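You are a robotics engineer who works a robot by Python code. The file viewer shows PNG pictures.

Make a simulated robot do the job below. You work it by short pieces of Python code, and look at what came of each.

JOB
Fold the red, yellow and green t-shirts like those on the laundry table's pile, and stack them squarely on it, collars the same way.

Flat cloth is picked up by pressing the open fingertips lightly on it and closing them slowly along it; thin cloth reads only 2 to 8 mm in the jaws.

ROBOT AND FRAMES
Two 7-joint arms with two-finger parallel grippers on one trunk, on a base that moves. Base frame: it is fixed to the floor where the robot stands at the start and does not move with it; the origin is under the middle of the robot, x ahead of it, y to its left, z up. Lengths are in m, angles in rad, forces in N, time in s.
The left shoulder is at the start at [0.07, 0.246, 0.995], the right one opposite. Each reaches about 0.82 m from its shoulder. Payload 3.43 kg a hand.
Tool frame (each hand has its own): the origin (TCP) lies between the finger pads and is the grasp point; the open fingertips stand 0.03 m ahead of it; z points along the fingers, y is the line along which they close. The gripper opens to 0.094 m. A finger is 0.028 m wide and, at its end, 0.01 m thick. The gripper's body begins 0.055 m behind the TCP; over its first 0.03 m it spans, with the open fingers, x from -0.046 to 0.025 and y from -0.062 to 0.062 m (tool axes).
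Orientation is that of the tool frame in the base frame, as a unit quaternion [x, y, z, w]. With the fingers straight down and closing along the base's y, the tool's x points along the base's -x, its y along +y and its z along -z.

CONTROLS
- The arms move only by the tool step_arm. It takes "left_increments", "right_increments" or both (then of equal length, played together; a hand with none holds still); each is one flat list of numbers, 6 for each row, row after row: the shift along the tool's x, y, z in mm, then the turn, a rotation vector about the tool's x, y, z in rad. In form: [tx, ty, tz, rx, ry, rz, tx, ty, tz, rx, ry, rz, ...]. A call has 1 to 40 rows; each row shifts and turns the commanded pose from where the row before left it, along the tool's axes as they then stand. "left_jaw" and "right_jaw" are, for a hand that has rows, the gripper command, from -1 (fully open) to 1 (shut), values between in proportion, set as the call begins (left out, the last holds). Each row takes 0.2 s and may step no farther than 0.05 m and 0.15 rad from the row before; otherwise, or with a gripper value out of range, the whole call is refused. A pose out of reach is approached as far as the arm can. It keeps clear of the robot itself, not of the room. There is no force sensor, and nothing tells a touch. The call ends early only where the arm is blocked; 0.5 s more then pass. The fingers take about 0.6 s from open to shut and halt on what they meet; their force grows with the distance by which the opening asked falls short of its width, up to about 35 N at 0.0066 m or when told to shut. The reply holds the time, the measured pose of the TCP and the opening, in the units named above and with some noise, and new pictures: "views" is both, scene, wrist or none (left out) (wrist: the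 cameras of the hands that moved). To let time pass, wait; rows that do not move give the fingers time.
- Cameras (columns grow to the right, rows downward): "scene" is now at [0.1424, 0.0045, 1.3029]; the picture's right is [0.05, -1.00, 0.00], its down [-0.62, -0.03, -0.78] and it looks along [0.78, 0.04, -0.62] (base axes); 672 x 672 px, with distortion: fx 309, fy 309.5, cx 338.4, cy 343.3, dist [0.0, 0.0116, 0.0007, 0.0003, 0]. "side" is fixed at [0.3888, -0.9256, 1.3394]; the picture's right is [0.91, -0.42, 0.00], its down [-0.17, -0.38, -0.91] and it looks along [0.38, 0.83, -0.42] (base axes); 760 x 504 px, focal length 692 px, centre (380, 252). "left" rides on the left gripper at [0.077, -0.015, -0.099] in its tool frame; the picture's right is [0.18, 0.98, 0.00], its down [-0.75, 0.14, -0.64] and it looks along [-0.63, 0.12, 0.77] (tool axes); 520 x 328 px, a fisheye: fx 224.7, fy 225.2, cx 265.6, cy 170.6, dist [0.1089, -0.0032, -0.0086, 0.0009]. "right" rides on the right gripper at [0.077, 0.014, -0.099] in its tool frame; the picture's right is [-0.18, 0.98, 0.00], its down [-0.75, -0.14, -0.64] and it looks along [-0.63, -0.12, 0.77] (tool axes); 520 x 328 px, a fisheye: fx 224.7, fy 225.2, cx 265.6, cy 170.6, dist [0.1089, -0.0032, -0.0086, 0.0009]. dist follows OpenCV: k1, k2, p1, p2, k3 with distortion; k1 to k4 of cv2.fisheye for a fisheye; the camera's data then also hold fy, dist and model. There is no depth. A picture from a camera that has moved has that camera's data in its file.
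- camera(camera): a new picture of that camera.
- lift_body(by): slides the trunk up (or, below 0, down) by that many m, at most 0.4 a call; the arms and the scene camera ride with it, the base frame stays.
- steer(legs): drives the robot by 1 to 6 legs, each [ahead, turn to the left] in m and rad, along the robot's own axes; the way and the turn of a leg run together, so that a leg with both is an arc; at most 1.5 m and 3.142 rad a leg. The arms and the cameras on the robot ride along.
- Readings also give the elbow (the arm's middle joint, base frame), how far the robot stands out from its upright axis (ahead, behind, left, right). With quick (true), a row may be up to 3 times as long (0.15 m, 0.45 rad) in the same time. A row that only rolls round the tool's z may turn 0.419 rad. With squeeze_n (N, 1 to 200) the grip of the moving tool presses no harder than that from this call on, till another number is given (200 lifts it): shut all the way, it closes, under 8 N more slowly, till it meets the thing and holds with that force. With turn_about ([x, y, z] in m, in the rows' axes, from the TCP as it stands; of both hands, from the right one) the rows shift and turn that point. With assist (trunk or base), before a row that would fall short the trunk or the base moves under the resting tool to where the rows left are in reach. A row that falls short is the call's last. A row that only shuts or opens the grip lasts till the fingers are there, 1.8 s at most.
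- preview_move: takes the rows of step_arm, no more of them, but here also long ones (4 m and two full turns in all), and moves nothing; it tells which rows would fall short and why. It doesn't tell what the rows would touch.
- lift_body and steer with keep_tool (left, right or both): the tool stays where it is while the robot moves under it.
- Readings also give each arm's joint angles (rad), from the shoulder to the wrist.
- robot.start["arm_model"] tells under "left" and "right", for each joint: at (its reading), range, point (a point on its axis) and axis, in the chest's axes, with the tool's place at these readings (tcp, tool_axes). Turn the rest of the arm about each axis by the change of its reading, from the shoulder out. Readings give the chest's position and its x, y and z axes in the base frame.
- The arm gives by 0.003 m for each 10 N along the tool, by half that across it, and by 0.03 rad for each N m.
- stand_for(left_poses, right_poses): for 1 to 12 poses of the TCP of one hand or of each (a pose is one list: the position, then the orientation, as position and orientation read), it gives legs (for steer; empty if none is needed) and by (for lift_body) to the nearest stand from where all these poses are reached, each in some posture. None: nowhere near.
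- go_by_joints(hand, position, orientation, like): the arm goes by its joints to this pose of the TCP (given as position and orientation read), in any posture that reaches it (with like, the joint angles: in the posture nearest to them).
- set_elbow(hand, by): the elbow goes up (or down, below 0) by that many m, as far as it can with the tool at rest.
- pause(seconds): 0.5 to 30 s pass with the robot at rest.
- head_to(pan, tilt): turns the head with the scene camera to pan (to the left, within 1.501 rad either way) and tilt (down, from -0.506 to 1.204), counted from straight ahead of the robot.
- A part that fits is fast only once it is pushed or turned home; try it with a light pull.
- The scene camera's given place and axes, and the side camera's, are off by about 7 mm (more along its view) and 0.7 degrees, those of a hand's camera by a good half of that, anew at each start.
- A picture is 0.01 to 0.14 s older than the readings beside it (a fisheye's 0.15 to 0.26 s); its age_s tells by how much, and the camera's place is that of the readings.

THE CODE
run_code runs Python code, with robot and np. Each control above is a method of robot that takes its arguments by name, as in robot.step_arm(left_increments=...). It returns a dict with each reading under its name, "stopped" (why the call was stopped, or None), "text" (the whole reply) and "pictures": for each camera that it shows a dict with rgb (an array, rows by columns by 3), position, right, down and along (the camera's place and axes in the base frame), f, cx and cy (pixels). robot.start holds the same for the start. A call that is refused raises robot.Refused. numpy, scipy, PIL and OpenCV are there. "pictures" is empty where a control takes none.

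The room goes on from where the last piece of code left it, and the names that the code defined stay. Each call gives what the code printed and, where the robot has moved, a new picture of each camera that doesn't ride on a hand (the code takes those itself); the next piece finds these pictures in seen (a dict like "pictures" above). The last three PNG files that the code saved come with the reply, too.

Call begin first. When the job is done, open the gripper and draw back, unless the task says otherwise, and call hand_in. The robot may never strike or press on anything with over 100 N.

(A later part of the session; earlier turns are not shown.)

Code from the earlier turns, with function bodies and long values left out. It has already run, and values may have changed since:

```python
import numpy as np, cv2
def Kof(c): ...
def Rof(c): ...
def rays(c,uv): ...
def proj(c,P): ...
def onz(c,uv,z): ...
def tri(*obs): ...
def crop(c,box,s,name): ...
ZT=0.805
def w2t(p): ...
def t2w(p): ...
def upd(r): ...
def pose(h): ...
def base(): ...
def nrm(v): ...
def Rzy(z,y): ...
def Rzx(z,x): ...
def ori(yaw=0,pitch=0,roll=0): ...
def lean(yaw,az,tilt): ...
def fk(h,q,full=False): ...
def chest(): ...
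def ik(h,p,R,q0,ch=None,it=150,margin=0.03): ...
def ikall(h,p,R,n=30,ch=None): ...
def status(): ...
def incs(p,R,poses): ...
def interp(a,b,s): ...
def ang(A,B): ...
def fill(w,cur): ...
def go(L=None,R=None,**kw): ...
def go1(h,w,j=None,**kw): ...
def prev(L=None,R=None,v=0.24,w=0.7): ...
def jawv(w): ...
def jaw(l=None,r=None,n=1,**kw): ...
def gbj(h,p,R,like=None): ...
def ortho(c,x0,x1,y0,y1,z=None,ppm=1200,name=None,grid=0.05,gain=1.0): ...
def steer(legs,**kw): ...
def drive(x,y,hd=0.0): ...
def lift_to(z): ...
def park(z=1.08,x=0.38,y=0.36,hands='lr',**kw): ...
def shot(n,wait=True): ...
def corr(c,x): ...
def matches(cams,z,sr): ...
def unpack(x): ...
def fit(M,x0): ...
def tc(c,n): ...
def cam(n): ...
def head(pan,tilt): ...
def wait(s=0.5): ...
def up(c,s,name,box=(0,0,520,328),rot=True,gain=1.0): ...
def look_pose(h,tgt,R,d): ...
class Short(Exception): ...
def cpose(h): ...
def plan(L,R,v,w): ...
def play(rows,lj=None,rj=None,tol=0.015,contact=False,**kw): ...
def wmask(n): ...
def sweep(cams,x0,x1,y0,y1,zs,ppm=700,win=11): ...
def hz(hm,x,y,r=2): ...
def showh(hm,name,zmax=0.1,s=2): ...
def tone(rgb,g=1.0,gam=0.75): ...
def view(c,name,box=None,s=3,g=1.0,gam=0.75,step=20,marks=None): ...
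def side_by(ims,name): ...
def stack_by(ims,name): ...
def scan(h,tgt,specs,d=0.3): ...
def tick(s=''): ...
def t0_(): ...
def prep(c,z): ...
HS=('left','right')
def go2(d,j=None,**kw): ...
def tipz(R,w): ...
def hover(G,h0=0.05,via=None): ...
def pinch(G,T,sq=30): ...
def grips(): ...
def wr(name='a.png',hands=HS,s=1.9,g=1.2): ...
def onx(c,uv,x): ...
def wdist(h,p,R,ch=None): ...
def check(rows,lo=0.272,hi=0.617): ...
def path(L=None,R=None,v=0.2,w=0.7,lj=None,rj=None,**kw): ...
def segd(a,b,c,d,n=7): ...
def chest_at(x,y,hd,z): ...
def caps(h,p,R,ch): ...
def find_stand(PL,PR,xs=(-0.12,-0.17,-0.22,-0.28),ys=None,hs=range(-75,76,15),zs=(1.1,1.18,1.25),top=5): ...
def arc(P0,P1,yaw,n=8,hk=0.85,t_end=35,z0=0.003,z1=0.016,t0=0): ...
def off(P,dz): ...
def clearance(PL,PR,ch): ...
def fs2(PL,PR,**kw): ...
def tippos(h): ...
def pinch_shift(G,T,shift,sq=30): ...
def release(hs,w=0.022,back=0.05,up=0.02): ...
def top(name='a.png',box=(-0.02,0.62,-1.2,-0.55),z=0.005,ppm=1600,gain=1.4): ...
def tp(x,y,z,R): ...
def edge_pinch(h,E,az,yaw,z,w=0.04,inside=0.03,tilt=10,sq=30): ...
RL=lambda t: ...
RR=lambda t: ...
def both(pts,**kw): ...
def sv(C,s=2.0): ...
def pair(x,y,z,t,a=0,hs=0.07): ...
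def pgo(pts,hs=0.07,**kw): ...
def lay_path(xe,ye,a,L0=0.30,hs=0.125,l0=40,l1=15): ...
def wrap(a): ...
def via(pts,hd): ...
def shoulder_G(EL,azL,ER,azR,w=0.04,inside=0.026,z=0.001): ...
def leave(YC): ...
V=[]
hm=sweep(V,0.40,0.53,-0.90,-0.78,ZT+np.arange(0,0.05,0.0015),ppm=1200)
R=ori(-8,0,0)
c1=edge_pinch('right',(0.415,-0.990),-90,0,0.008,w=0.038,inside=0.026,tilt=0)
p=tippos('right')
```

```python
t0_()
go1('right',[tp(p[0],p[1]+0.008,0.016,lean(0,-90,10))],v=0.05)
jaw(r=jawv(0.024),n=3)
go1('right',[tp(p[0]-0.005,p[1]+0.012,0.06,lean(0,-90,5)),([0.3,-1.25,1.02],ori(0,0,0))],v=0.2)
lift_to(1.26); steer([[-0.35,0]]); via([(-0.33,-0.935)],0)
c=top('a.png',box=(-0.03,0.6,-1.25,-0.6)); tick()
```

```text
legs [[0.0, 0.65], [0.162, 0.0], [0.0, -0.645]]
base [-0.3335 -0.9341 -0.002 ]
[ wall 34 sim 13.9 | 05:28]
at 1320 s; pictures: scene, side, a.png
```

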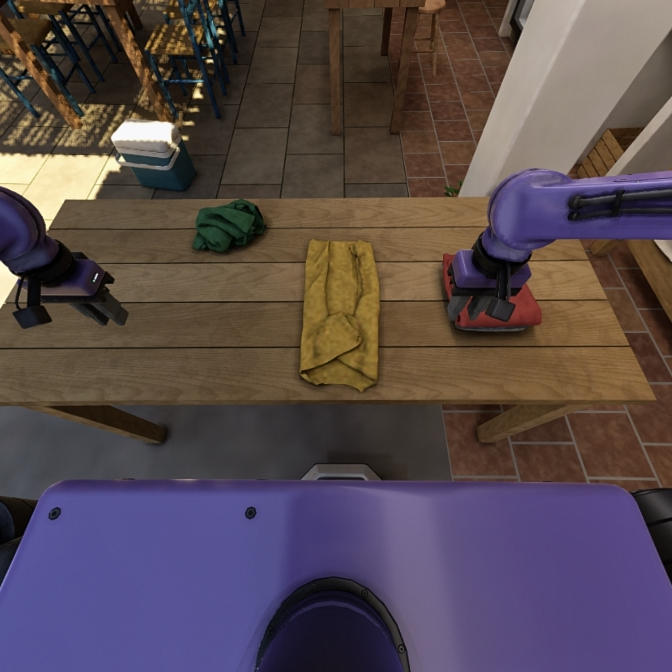

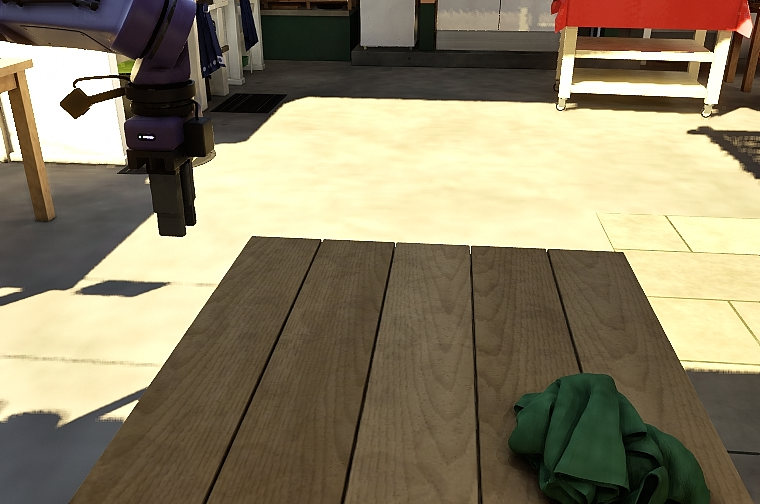

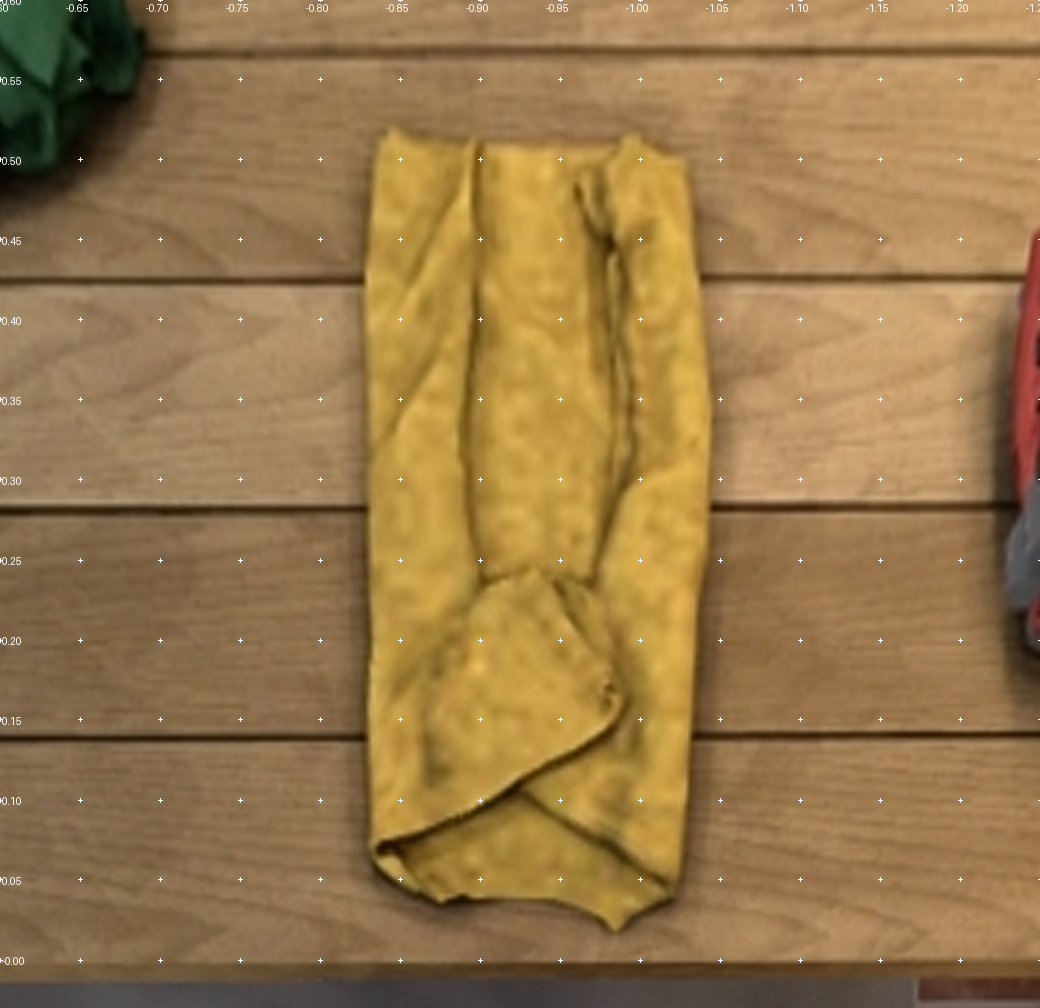

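```python
t0_()
steer([[0.16,0]]); lift_to(1.22)
go1('right',([0.31,-1.08,0.96],ori(0,0,0)),v=0.24)
c1=edge_pinch('right',(0.312,-0.983),-90,0,0.008,w=0.038,inside=0.026,tilt=0)
view(c1,'b.png',s=2.2)
p=tippos('right'); print(p)
go1('right',[tp(p[0],p[1]+0.003,0.016,lean(0,-90,15)),tp(p[0],p[1]+0.008,0.016,lean(0,-90,30))],v=0.05)
release(['right'])
go1('right',([0.25,-1.2,1.02],ori(0,0,0)),v=0.24)
lift_to(1.26); steer([[-0.22,0]])
c=top('a.png',box=(-0.03,0.6,-1.25,-0.6))
go1('right',([0.08,-1.0,0.96],lean(10,0,0)),j=-1,v=0.24)
go1('right',([0.06,-0.925,0.865],lean(10,10,30)),v=0.2); wait(); c2=cam('right'); view(c2,'c.png',box=(100,0,430,150),s=3.2)
tick()
```

```text
grip {'left': 0.0216, 'right': 0.0026}
[ 0.3121 -0.9832  0.8062]
[ wall 88 sim 21.7 | 05:30]
at 1342 s; pictures: scene, side, b.png, a.png, c.png
```

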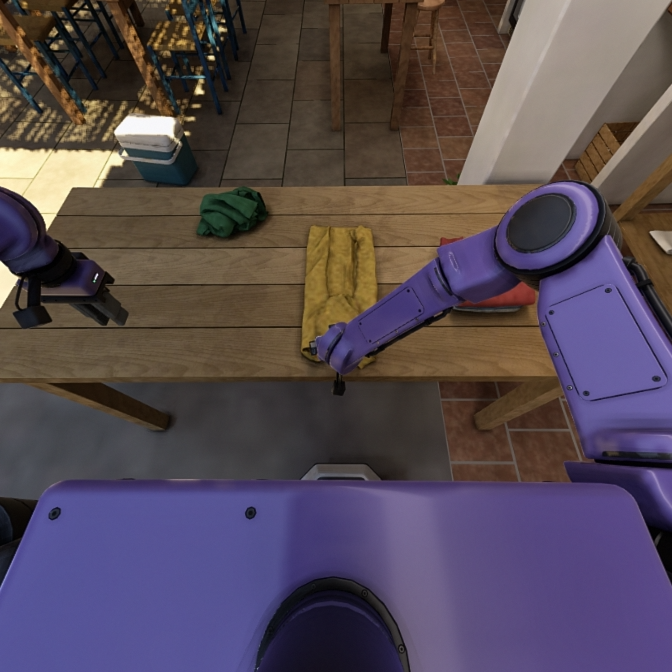

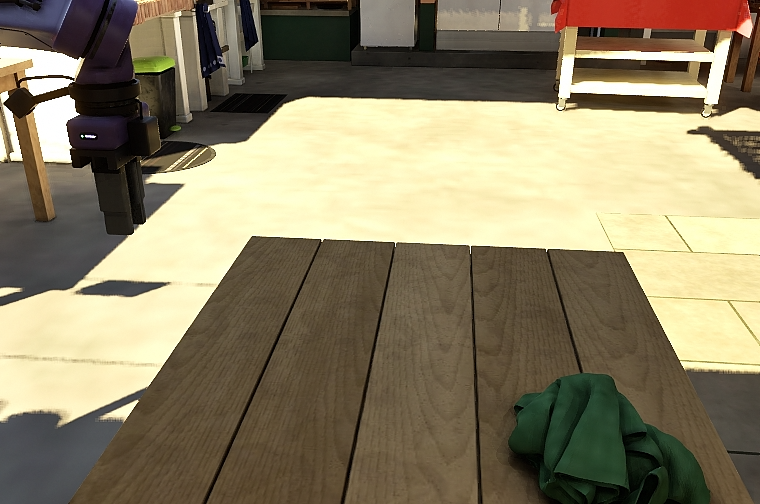

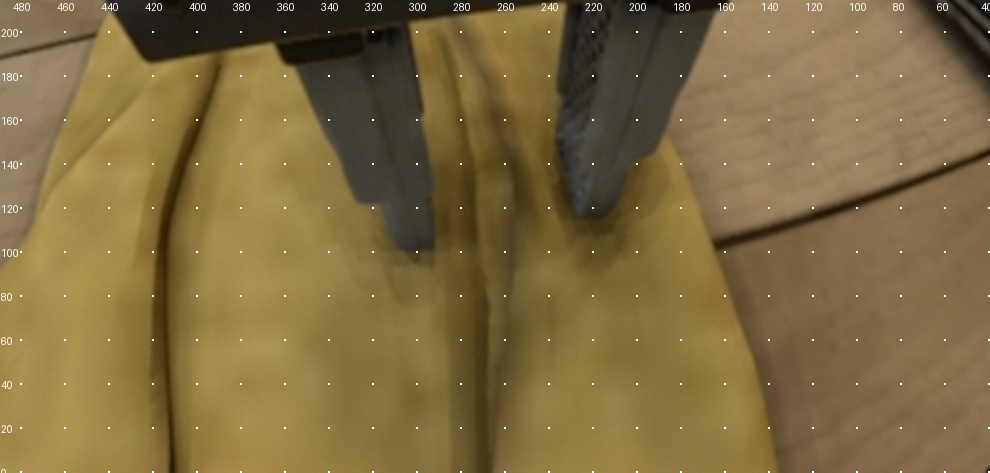

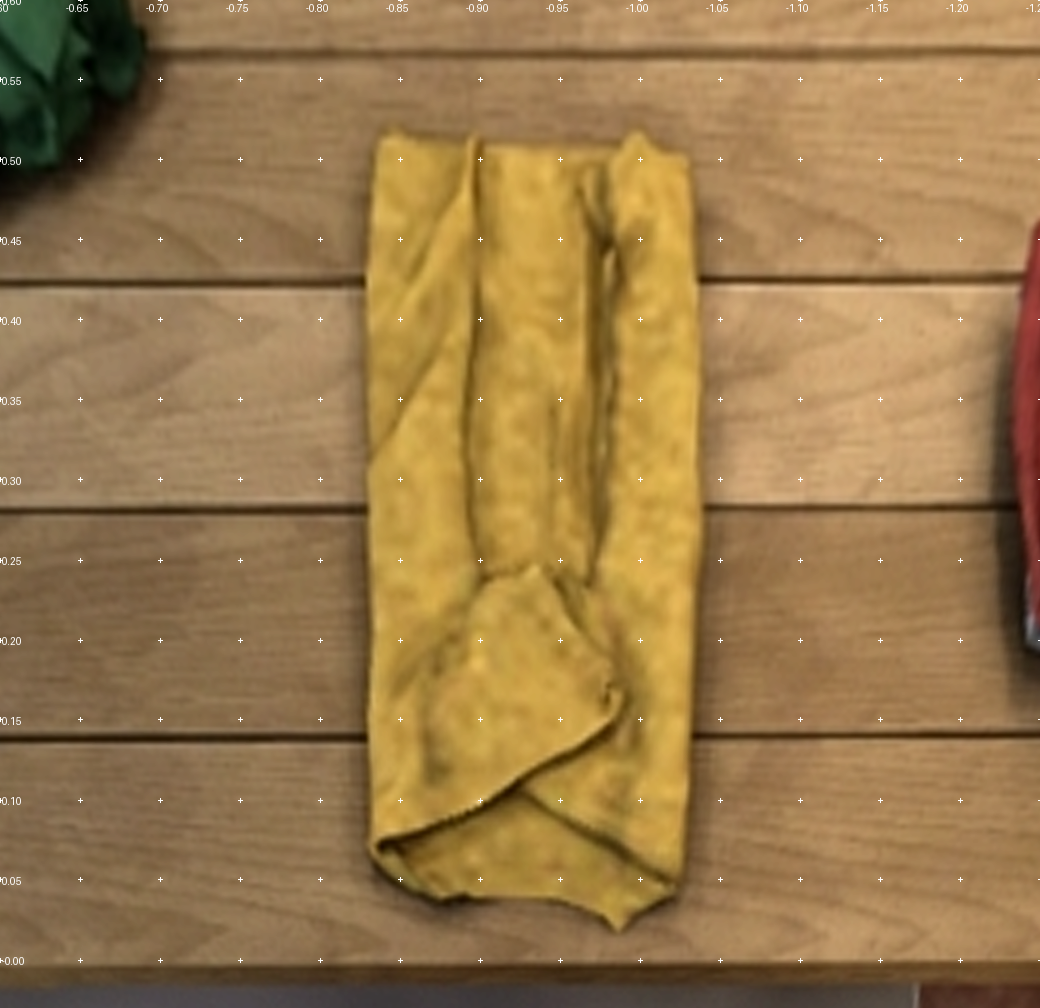

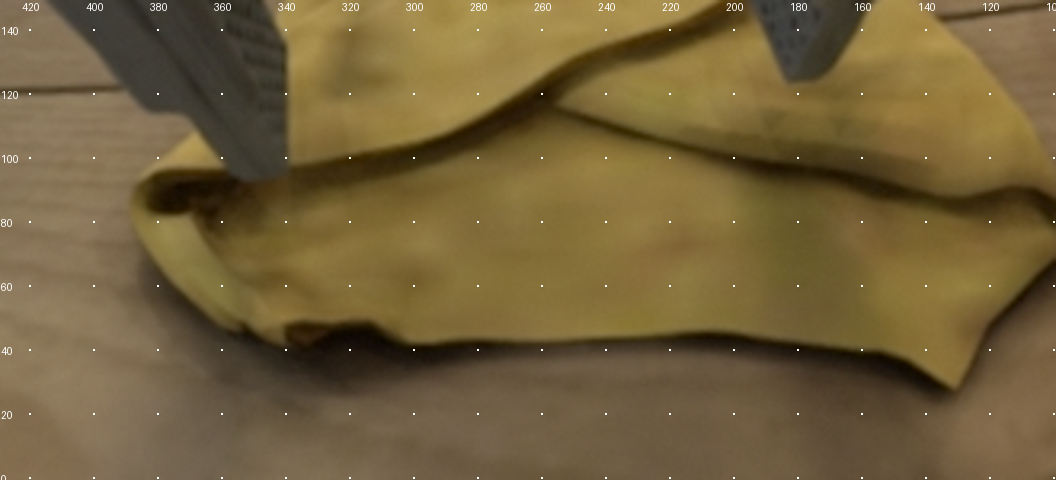

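```python
t0_()
go1('right',([0.05,-0.94,0.93],lean(50,10,10)),v=0.2)
c1=edge_pinch('right',(0.039,-0.927),0,90,0.0008,w=0.036,inside=0.024,tilt=0)
p=tippos('right'); print(p)
go1('right',[tp(p[0]-0.01,p[1],0.008,lean(90,0,10)),tp(0.0,p[1],0.008,lean(90,0,20))],v=0.07)
steer([[-0.032,0]])
print(tippos('right'))
c=top('a.png',box=(-0.13,0.5,-1.25,-0.6)); wr('b.png',hands=('right',),s=2.2); grips(); tick()
```

```text
grip {'left': 0.0216, 'right': 0.0022}
[ 0.0414 -0.927   0.8021]
[-0.0355 -0.927   0.8071]
grip {'left': 0.0216, 'right': 0.0022}
[ wall 77 sim 10.0 | 05:32]
at 1353 s; pictures: scene, side, a.png, b.png
```

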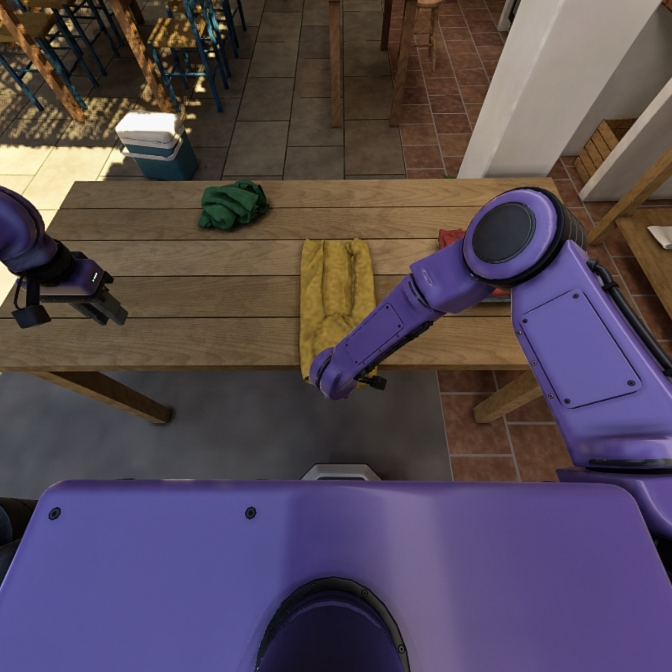

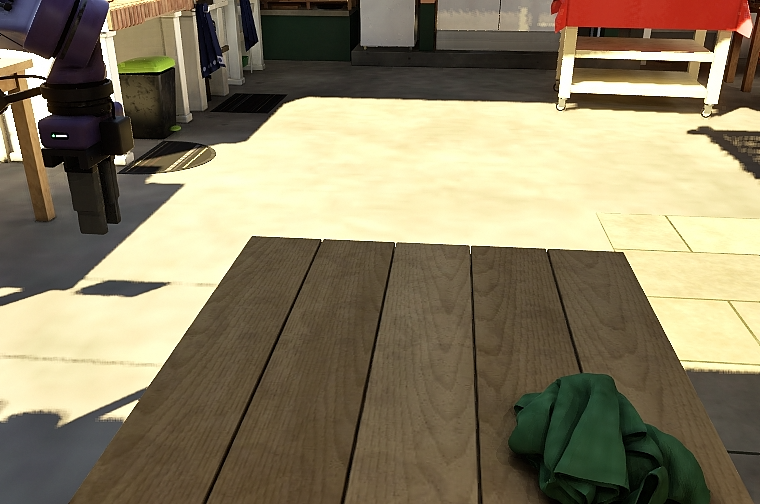

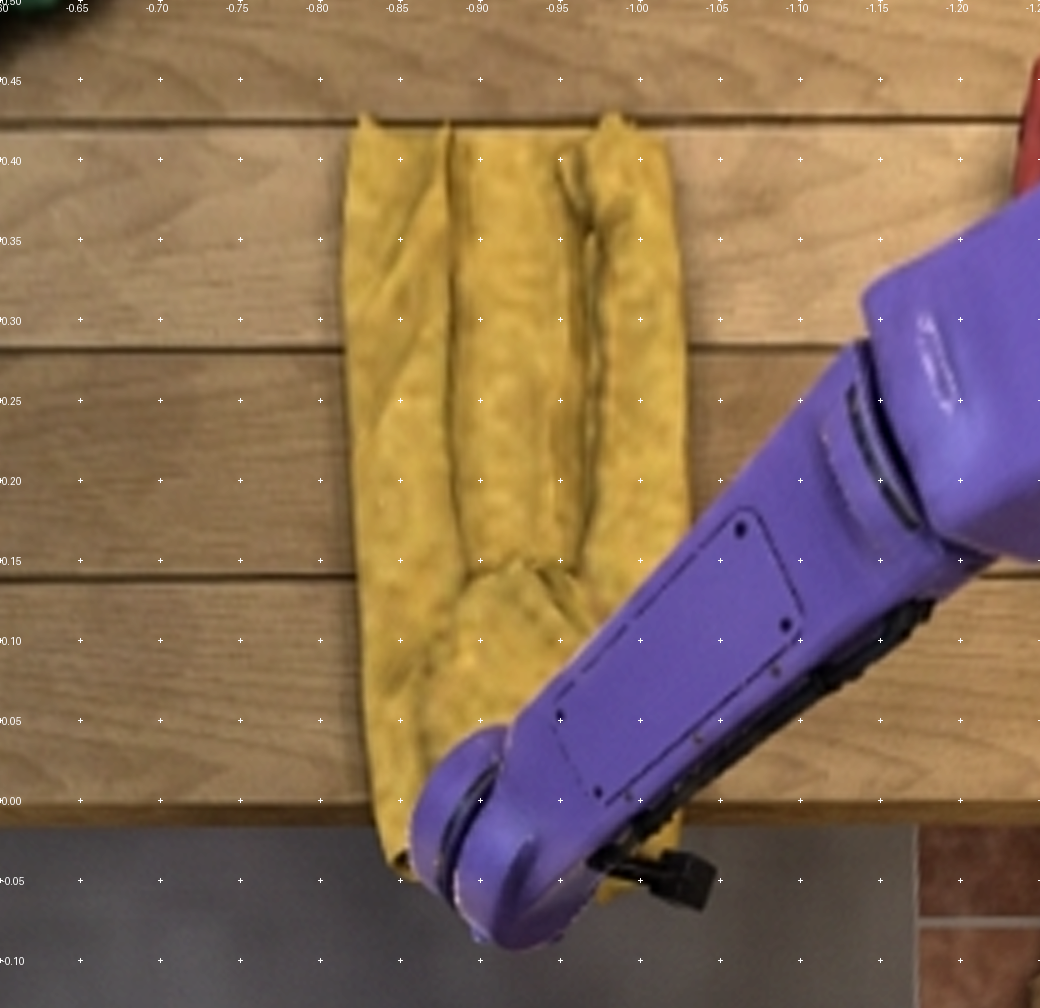

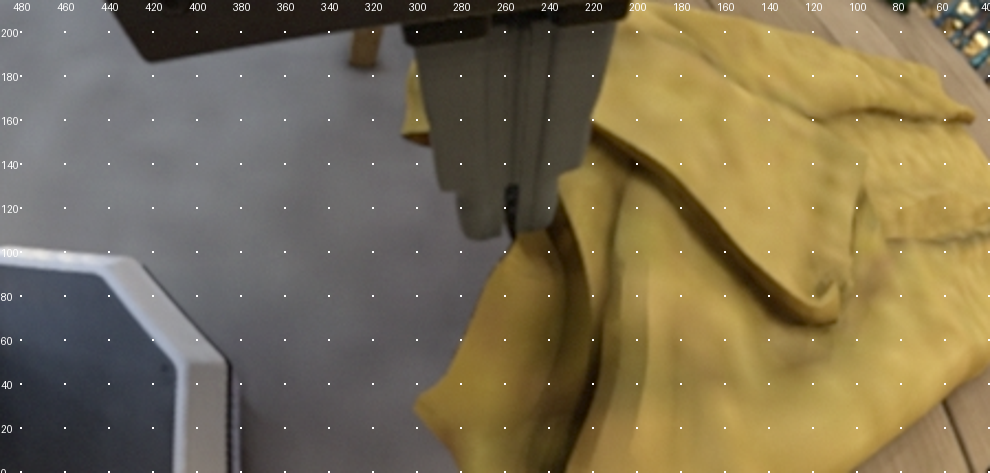

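```python
t0_()
jaw(r=jawv(0.022),n=3)
go1('right',[tp(-0.06,-0.927,0.05,lean(90,0,15)),([0.05,-1.15,1.0],lean(90,0,0))],v=0.2)
go1('left',([0.05,-0.68,1.0],lean(-90,0,0)),v=0.24)
c=top('a.png',box=(-0.13,0.5,-1.25,-0.6)); tick()
```

```text
[ wall 42 sim 7.7 | 05:33]
at 1360 s; pictures: scene, side, a.png
```

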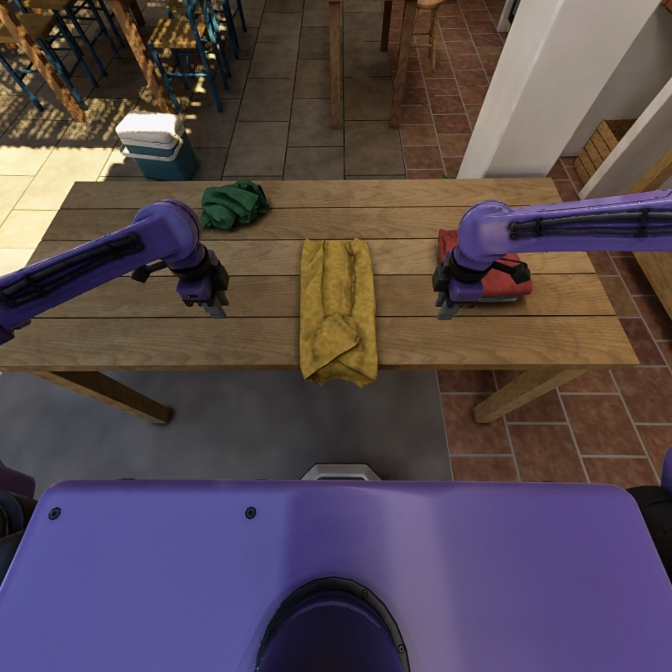

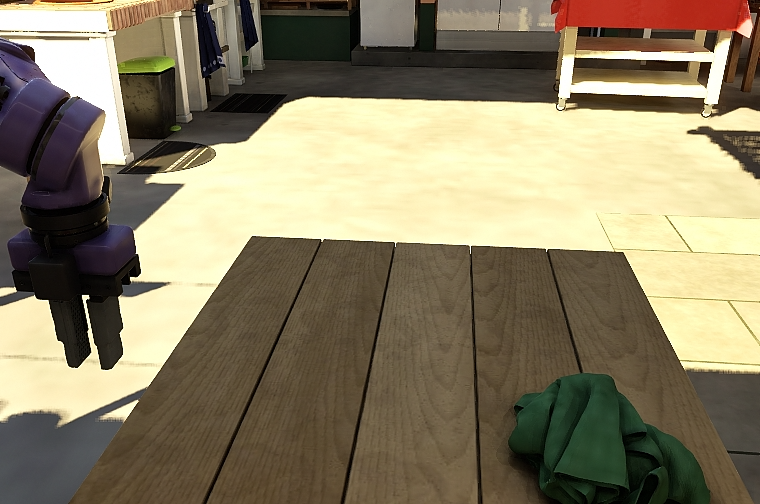

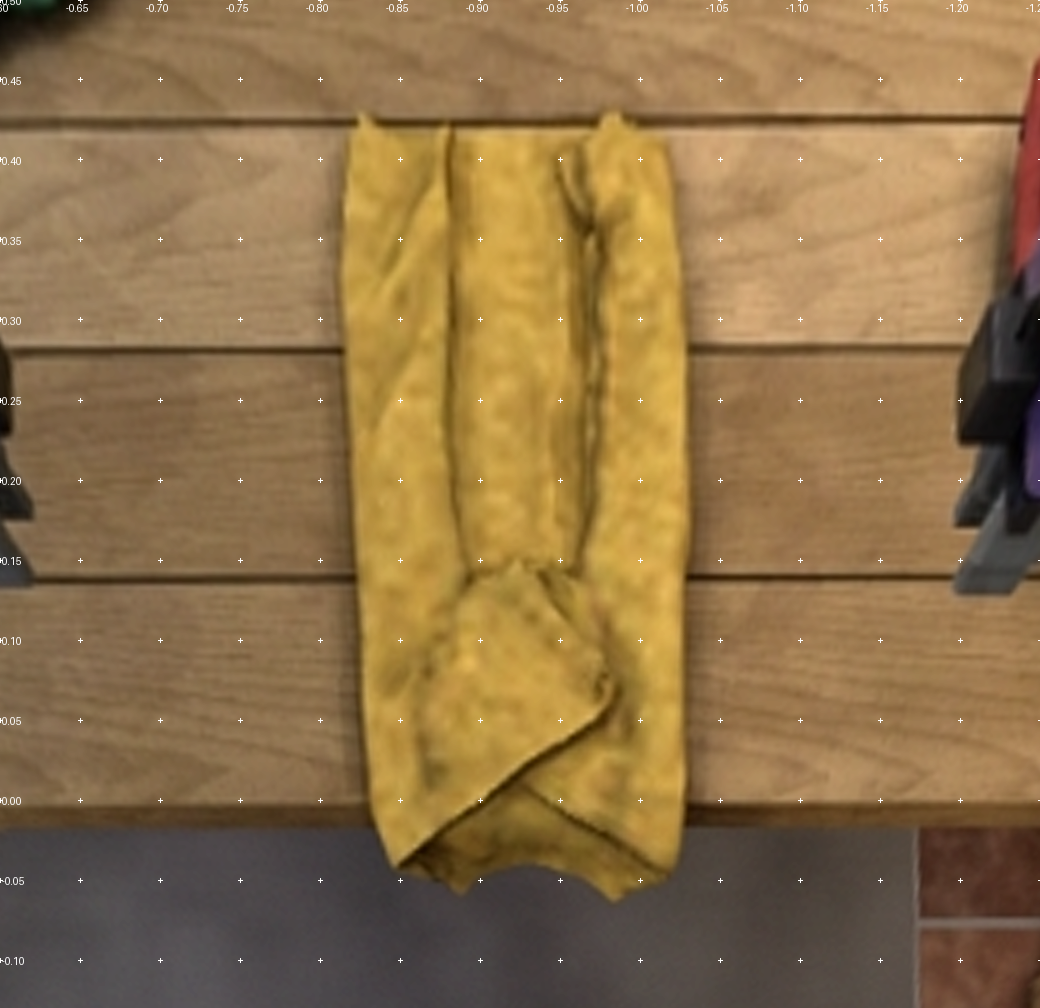

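```python
t0_()
via([(-0.15,-0.925)],0); lift_to(1.22)
G={'left':(0.411,-0.848,lean(-90,180,5),0.048,-0.0005),'right':(0.411,-0.988,lean(90,180,5),0.048,-0.0005)}
T=hover(G,0.06,via=0.95); wait()
C={h:cam(h) for h in G}
stack_by([view(C[h],None,s=2.2,marks=[np.r_[(T[h]+0.03*G[h][2][:,2])[:2]+[k,0],ZT+0.003] for k in(-0.024,0,0.024)]) for h in G],'b.png')
status(); tick()
```

```text
legs [[0.0, 0.043], [0.275, 0.0], [0.0, -0.043]]
base [-0.1509 -0.9255  0.    ]
L [ 0.4115 -0.846   0.8822] z [-0.09 -0.   -1.  ] y [ 1.    0.   -0.09] grip 0.0477 q [ 1.27  0.31  1.59  1.16 -1.21 -1.74 -0.18] elb [ 0.19 -0.62  1.14]
R [ 0.4114 -0.9871  0.8808] z [-0.09 -0.   -1.  ] y [-1.   -0.    0.09] grip 0.0479 q [ 1.69  0.13  0.85  1.13 -0.69 -1.26 -0.43] elb [ 0.21 -1.18  1.24]
base [-0.1509 -0.9255  0.    ] chest z 1.2212 t 1368.9
[ wall 13 sim 9.0 | 05:34]
at 1369 s; pictures: scene, side, b.png
```

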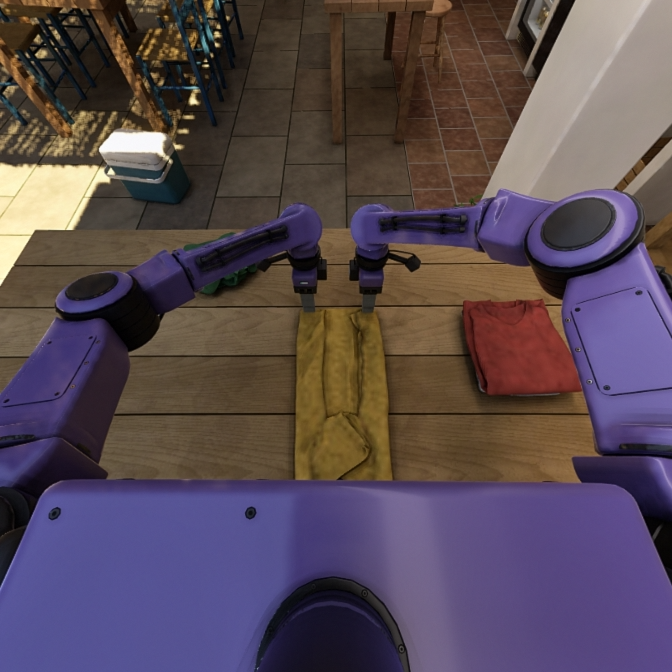

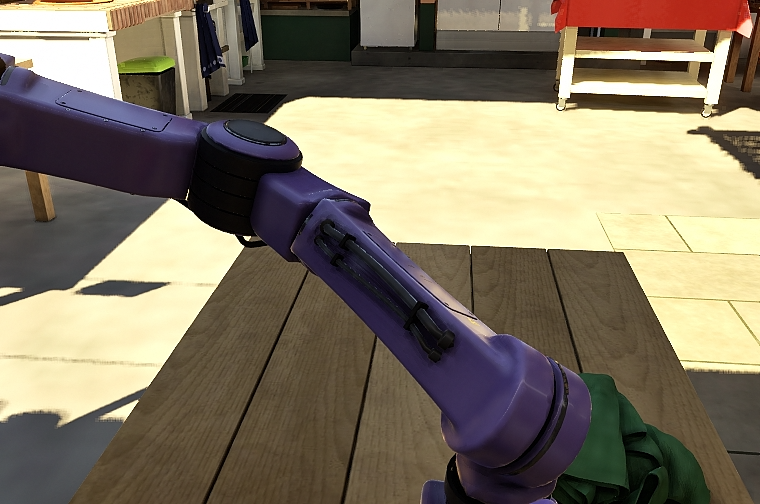

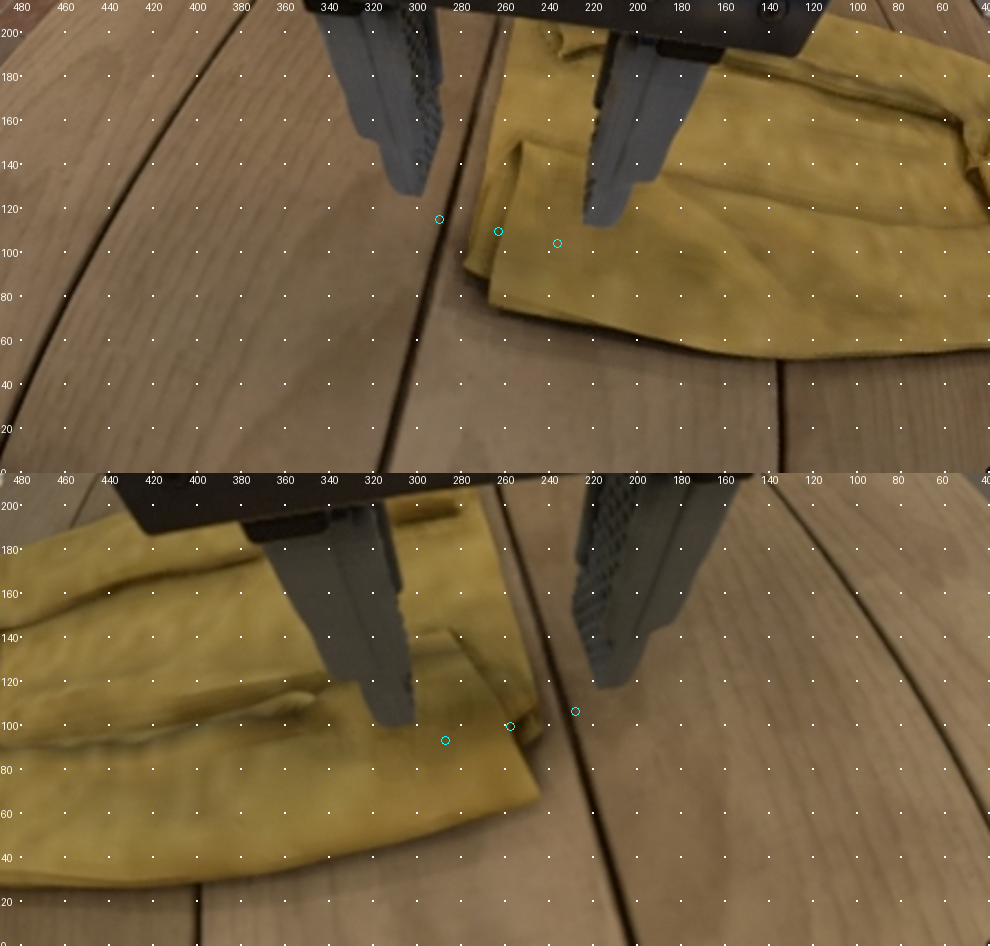

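```python
t0_()
pinch_shift(G,T,{h:(-0.014,0) for h in HS})
print(tippos('left'),tippos('right'))
pgo([(0.388,-0.918,0.035,0,0),(0.365,-0.92,0.09,5,0),(0.305,-0.923,0.15,12,0)],hs=0.071,v=0.15)
grips(); C=wr('b.png'); tick()
```

```text
down {'left': array([-0.0012, -0.0024,  0.0007]), 'right': array([-0.0008, -0.0007,  0.0019])}
grip {'left': 0.0048, 'right': 0.005}
[ 0.3933 -0.8494  0.8051] [ 0.3955 -0.9879  0.8036]
grip {'left': 0.0043, 'right': 0.0049}
[ wall 53 sim 5.1 | 05:35]
at 1374 s; pictures: scene, side, b.png
```

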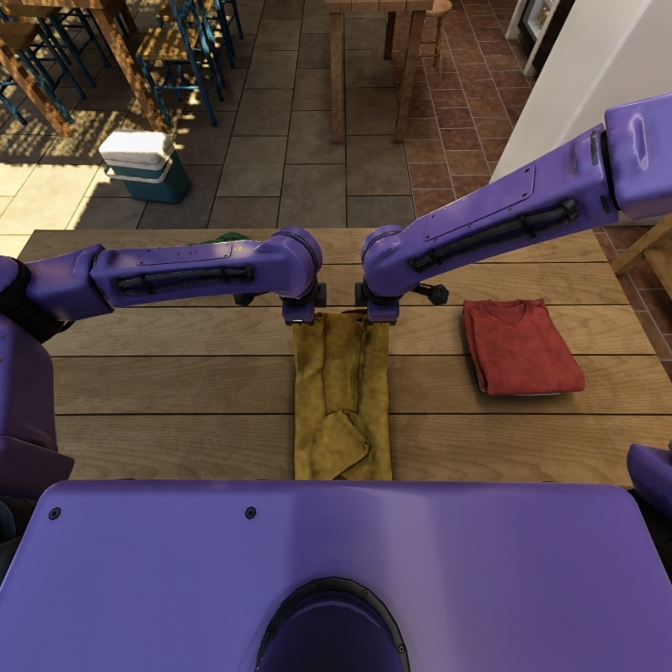

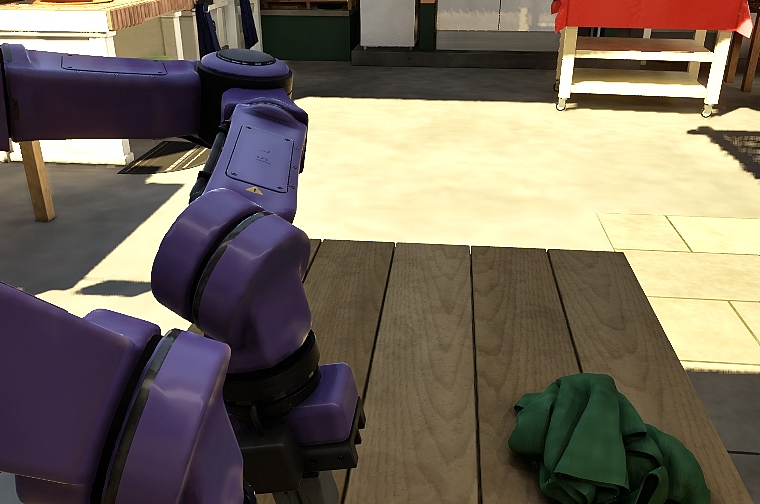

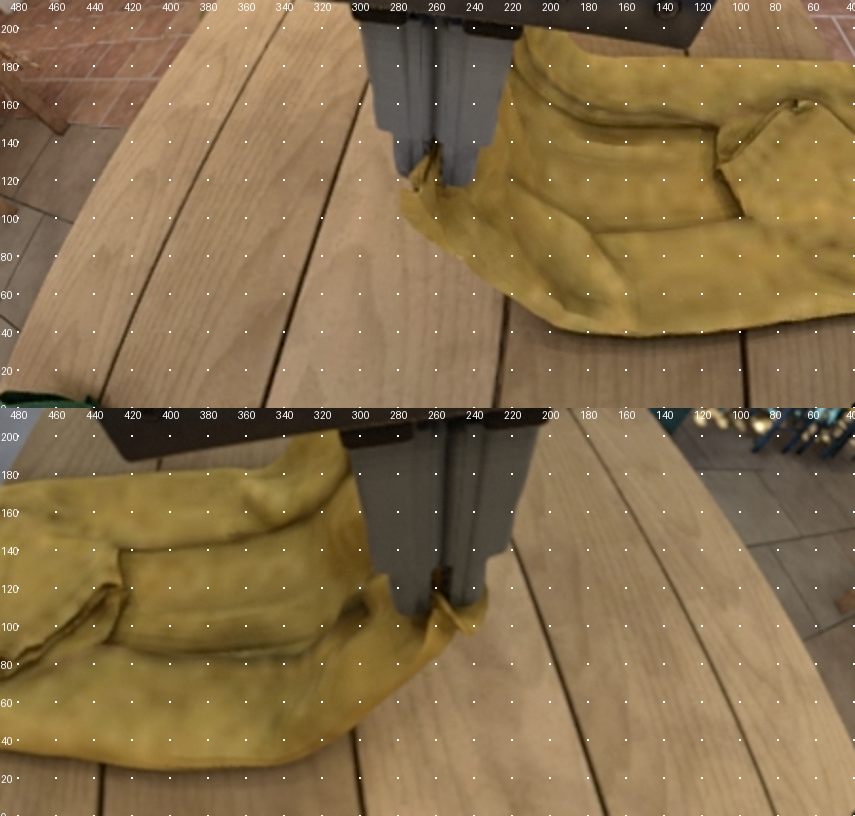

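```python
t0_()
steer([[-0.245,0]]); print(base(),tippos('left'),tippos('right'))
pgo([(0.025,-0.929,0.115,30,0),(-0.005,-0.930,0.07,45,0),(-0.02,-0.931,0.03,55,0)],hs=0.071,v=0.13)
grips(); C=wr('b.png'); c=top('a.png',box=(-0.13,0.4,-1.2,-0.66)); status(); tick()
```

```text
[-0.3932 -0.9229 -0.001 ] [ 0.0596 -0.8545  0.9479] [ 0.0609 -0.9967  0.9473]
grip {'left': 0.0042, 'right': 0.0043}
L [-0.0461 -0.8604  0.8459] z [ 0.82 -0.   -0.57] y [ 0.57 -0.    0.82] grip 0.0042 q [ 1.07  0.48  1.    2.18 -2.57 -2.12  1.21] elb [-0.09 -0.57  1.08]
R [-0.0473 -1.0013  0.8477] z [ 0.82 -0.   -0.57] y [-0.57  0.   -0.82] grip 0.0043 q [ 1.74 -0.24  0.48  2.21 -2.04 -1.88  1.95] elb [-0.05 -1.09  1.24]
base [-0.3932 -0.9229 -0.001 ] chest z 1.2187 t 1378.7
[ wall 66 sim 4.7 | 05:37]
at 1379 s; pictures: scene, side, b.png, a.png
```

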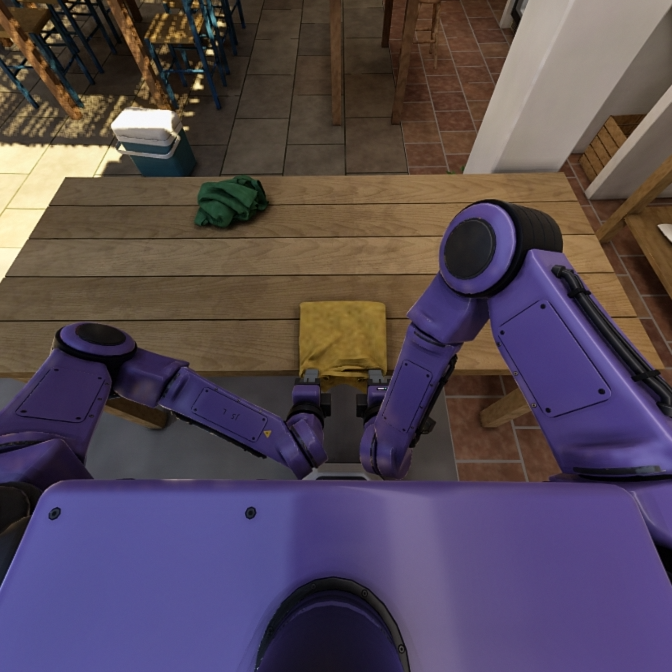

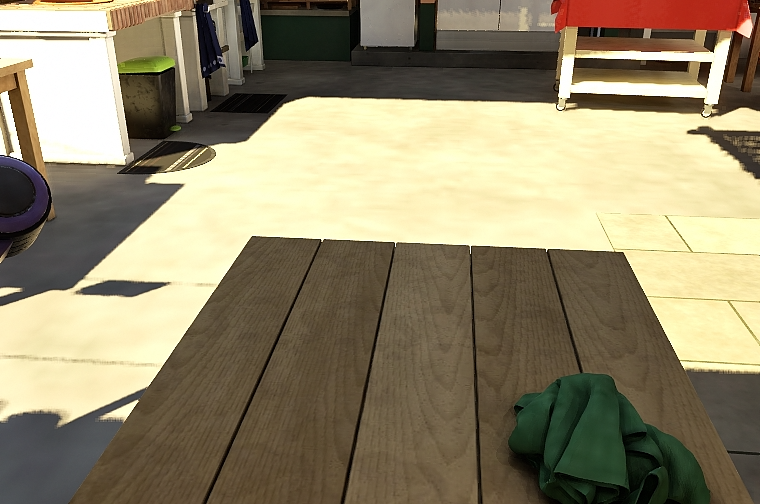

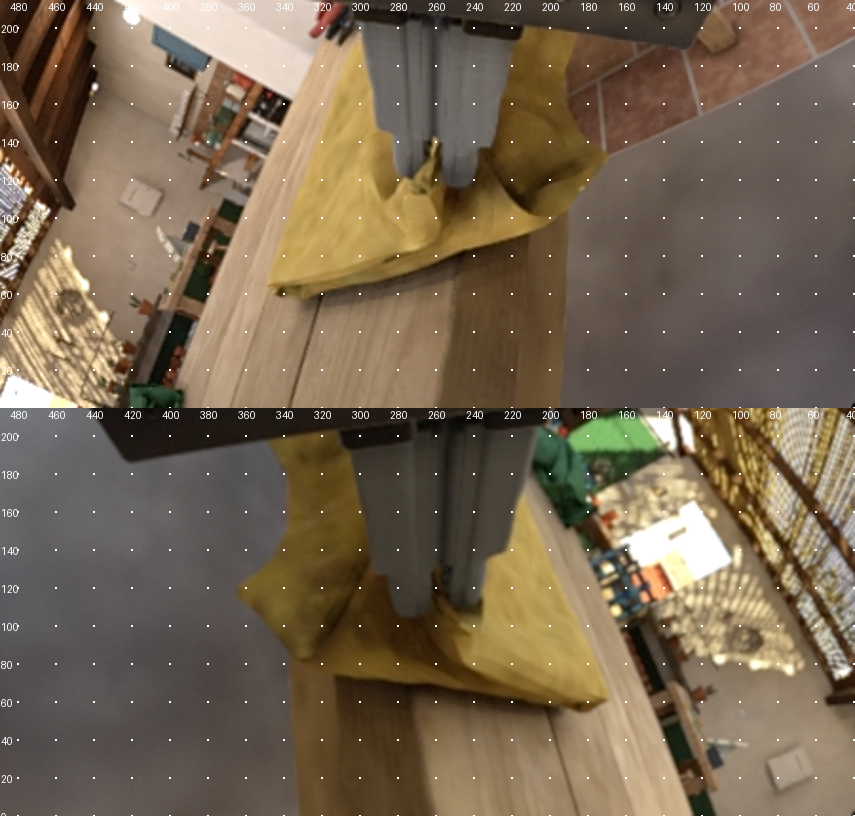

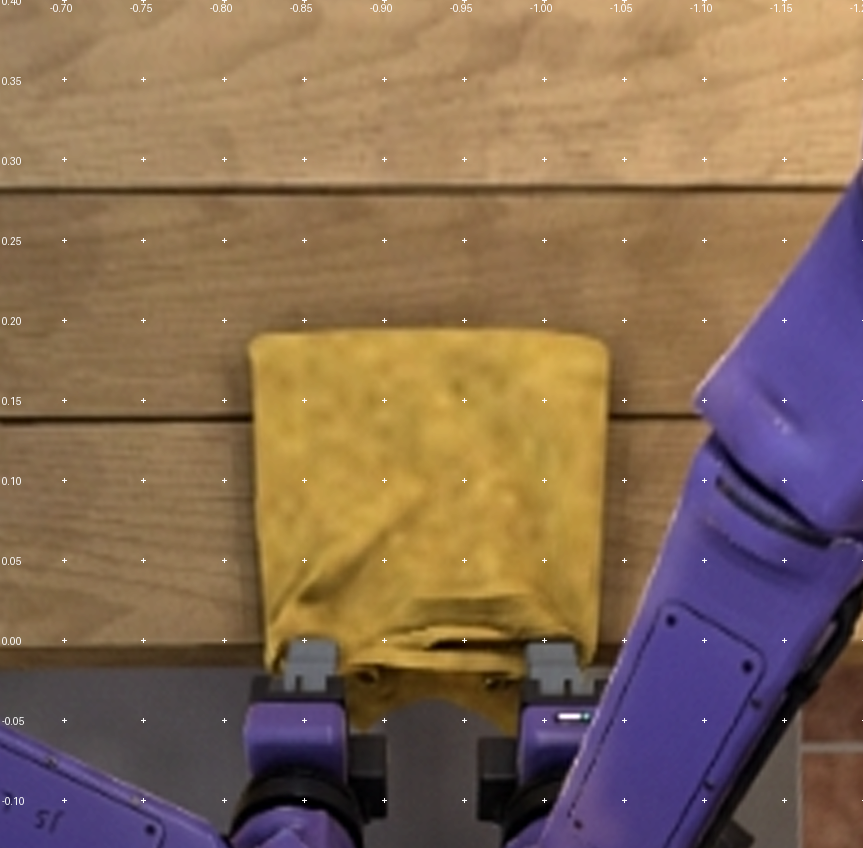

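```python
t0_()
pgo([(-0.024,-0.931,0.024,58,0)],hs=0.071,v=0.05)
jaw(l=jawv(0.022),r=jawv(0.022),n=3)
pgo([(-0.045,-0.931,0.035,55,0)],hs=0.071,v=0.08)
steer([[-0.19,0]]); print(base(),tippos('left'))
c=top('a.png',box=(-0.13,0.3,-1.15,-0.71),z=0.02,ppm=2200); C=wr('b.png'); tick()
```

```text
[-0.5849 -0.924   0.003 ] [-0.2329 -0.8601  0.8356]
[ wall 90 sim 9.7 | 05:38]
at 1388 s; pictures: scene, side, a.png, b.png
```

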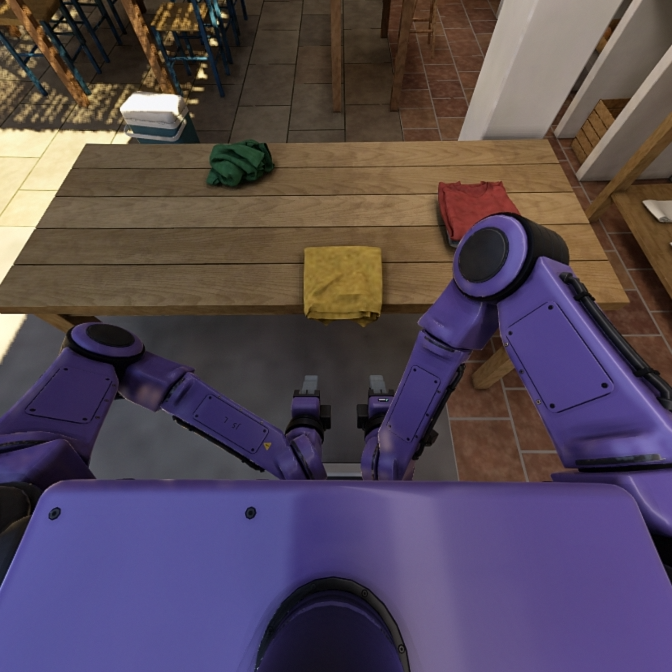

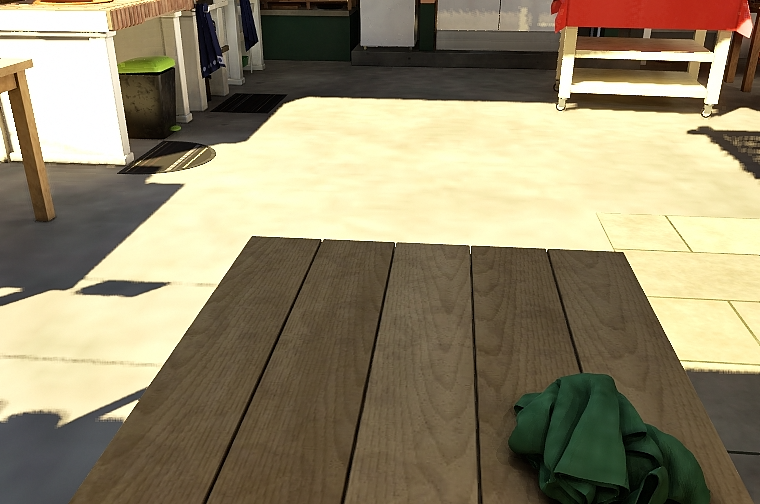

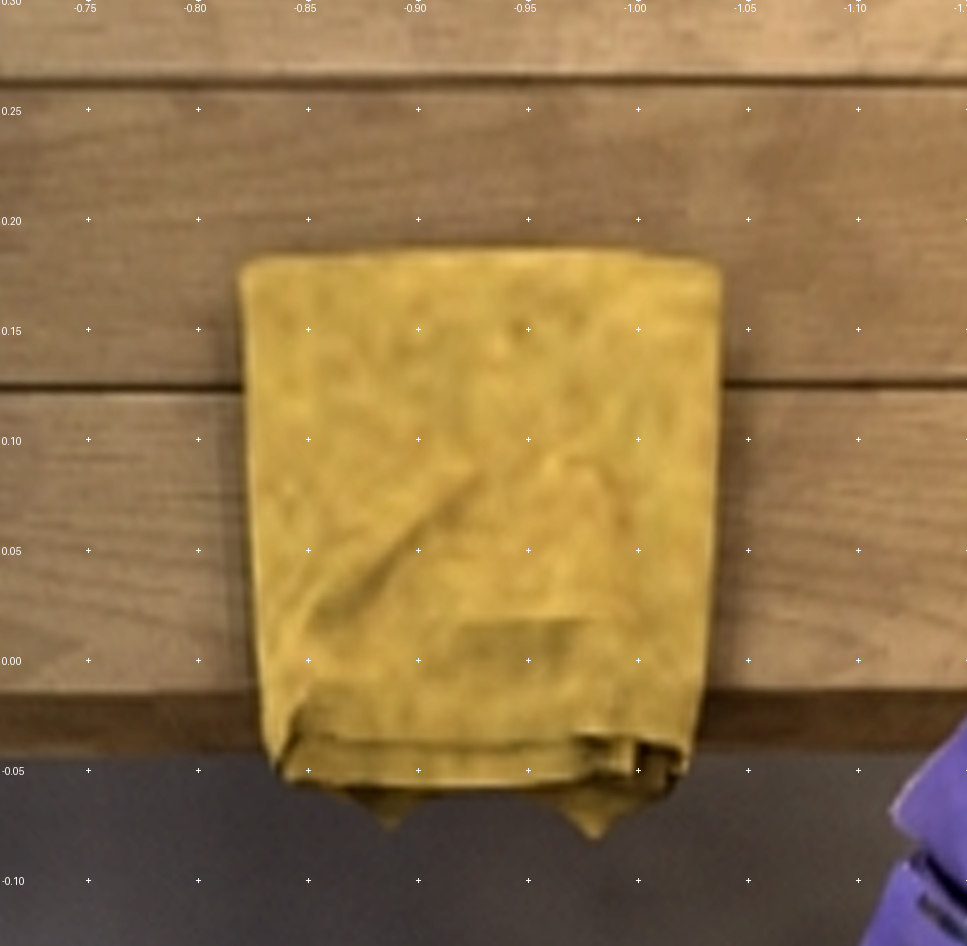

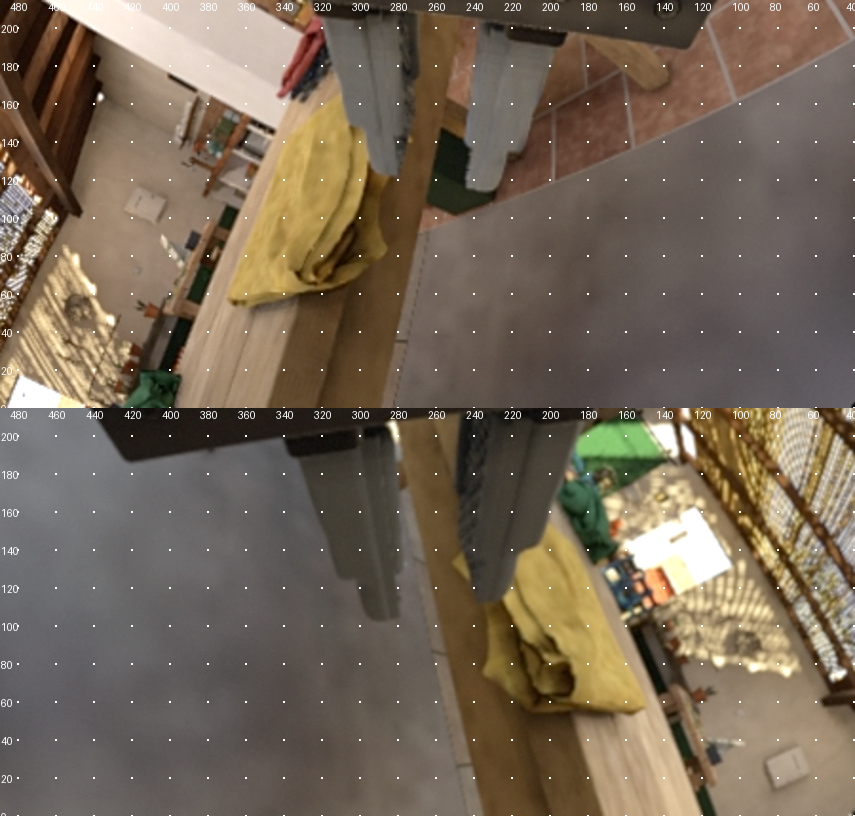

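```python
t0_()
Yp=-0.931
pgo([(-0.15,Yp,0.02,70,0),(-0.085,Yp,-0.006,90,0)],hs=0.07,v=0.15,lj=-1,rj=-1); wait()
status(); C=wr('b.png',s=2.2); tick()
```

```text
L [-0.1175 -0.8609  0.7921] z [ 1.  0. -0.] y [0. 0. 1.] grip 0.0945 q [ 1.15 -0.    0.54  1.43 -2.54 -2.26  1.84] elb [-0.26 -0.69  1.08]
R [-0.1173 -1.0015  0.7953] z [ 1. -0. -0.] y [-0. -0. -1.] grip 0.0943 q [ 1.26 -0.19  0.29  1.47 -2.22 -2.3   2.09] elb [-0.25 -1.1   1.11]
base [-0.5848 -0.924   0.003 ] chest z 1.2229 t 1390.6
[ wall 6 sim 2.2 | 05:39]
at 1391 s; pictures: scene, side, b.png
```

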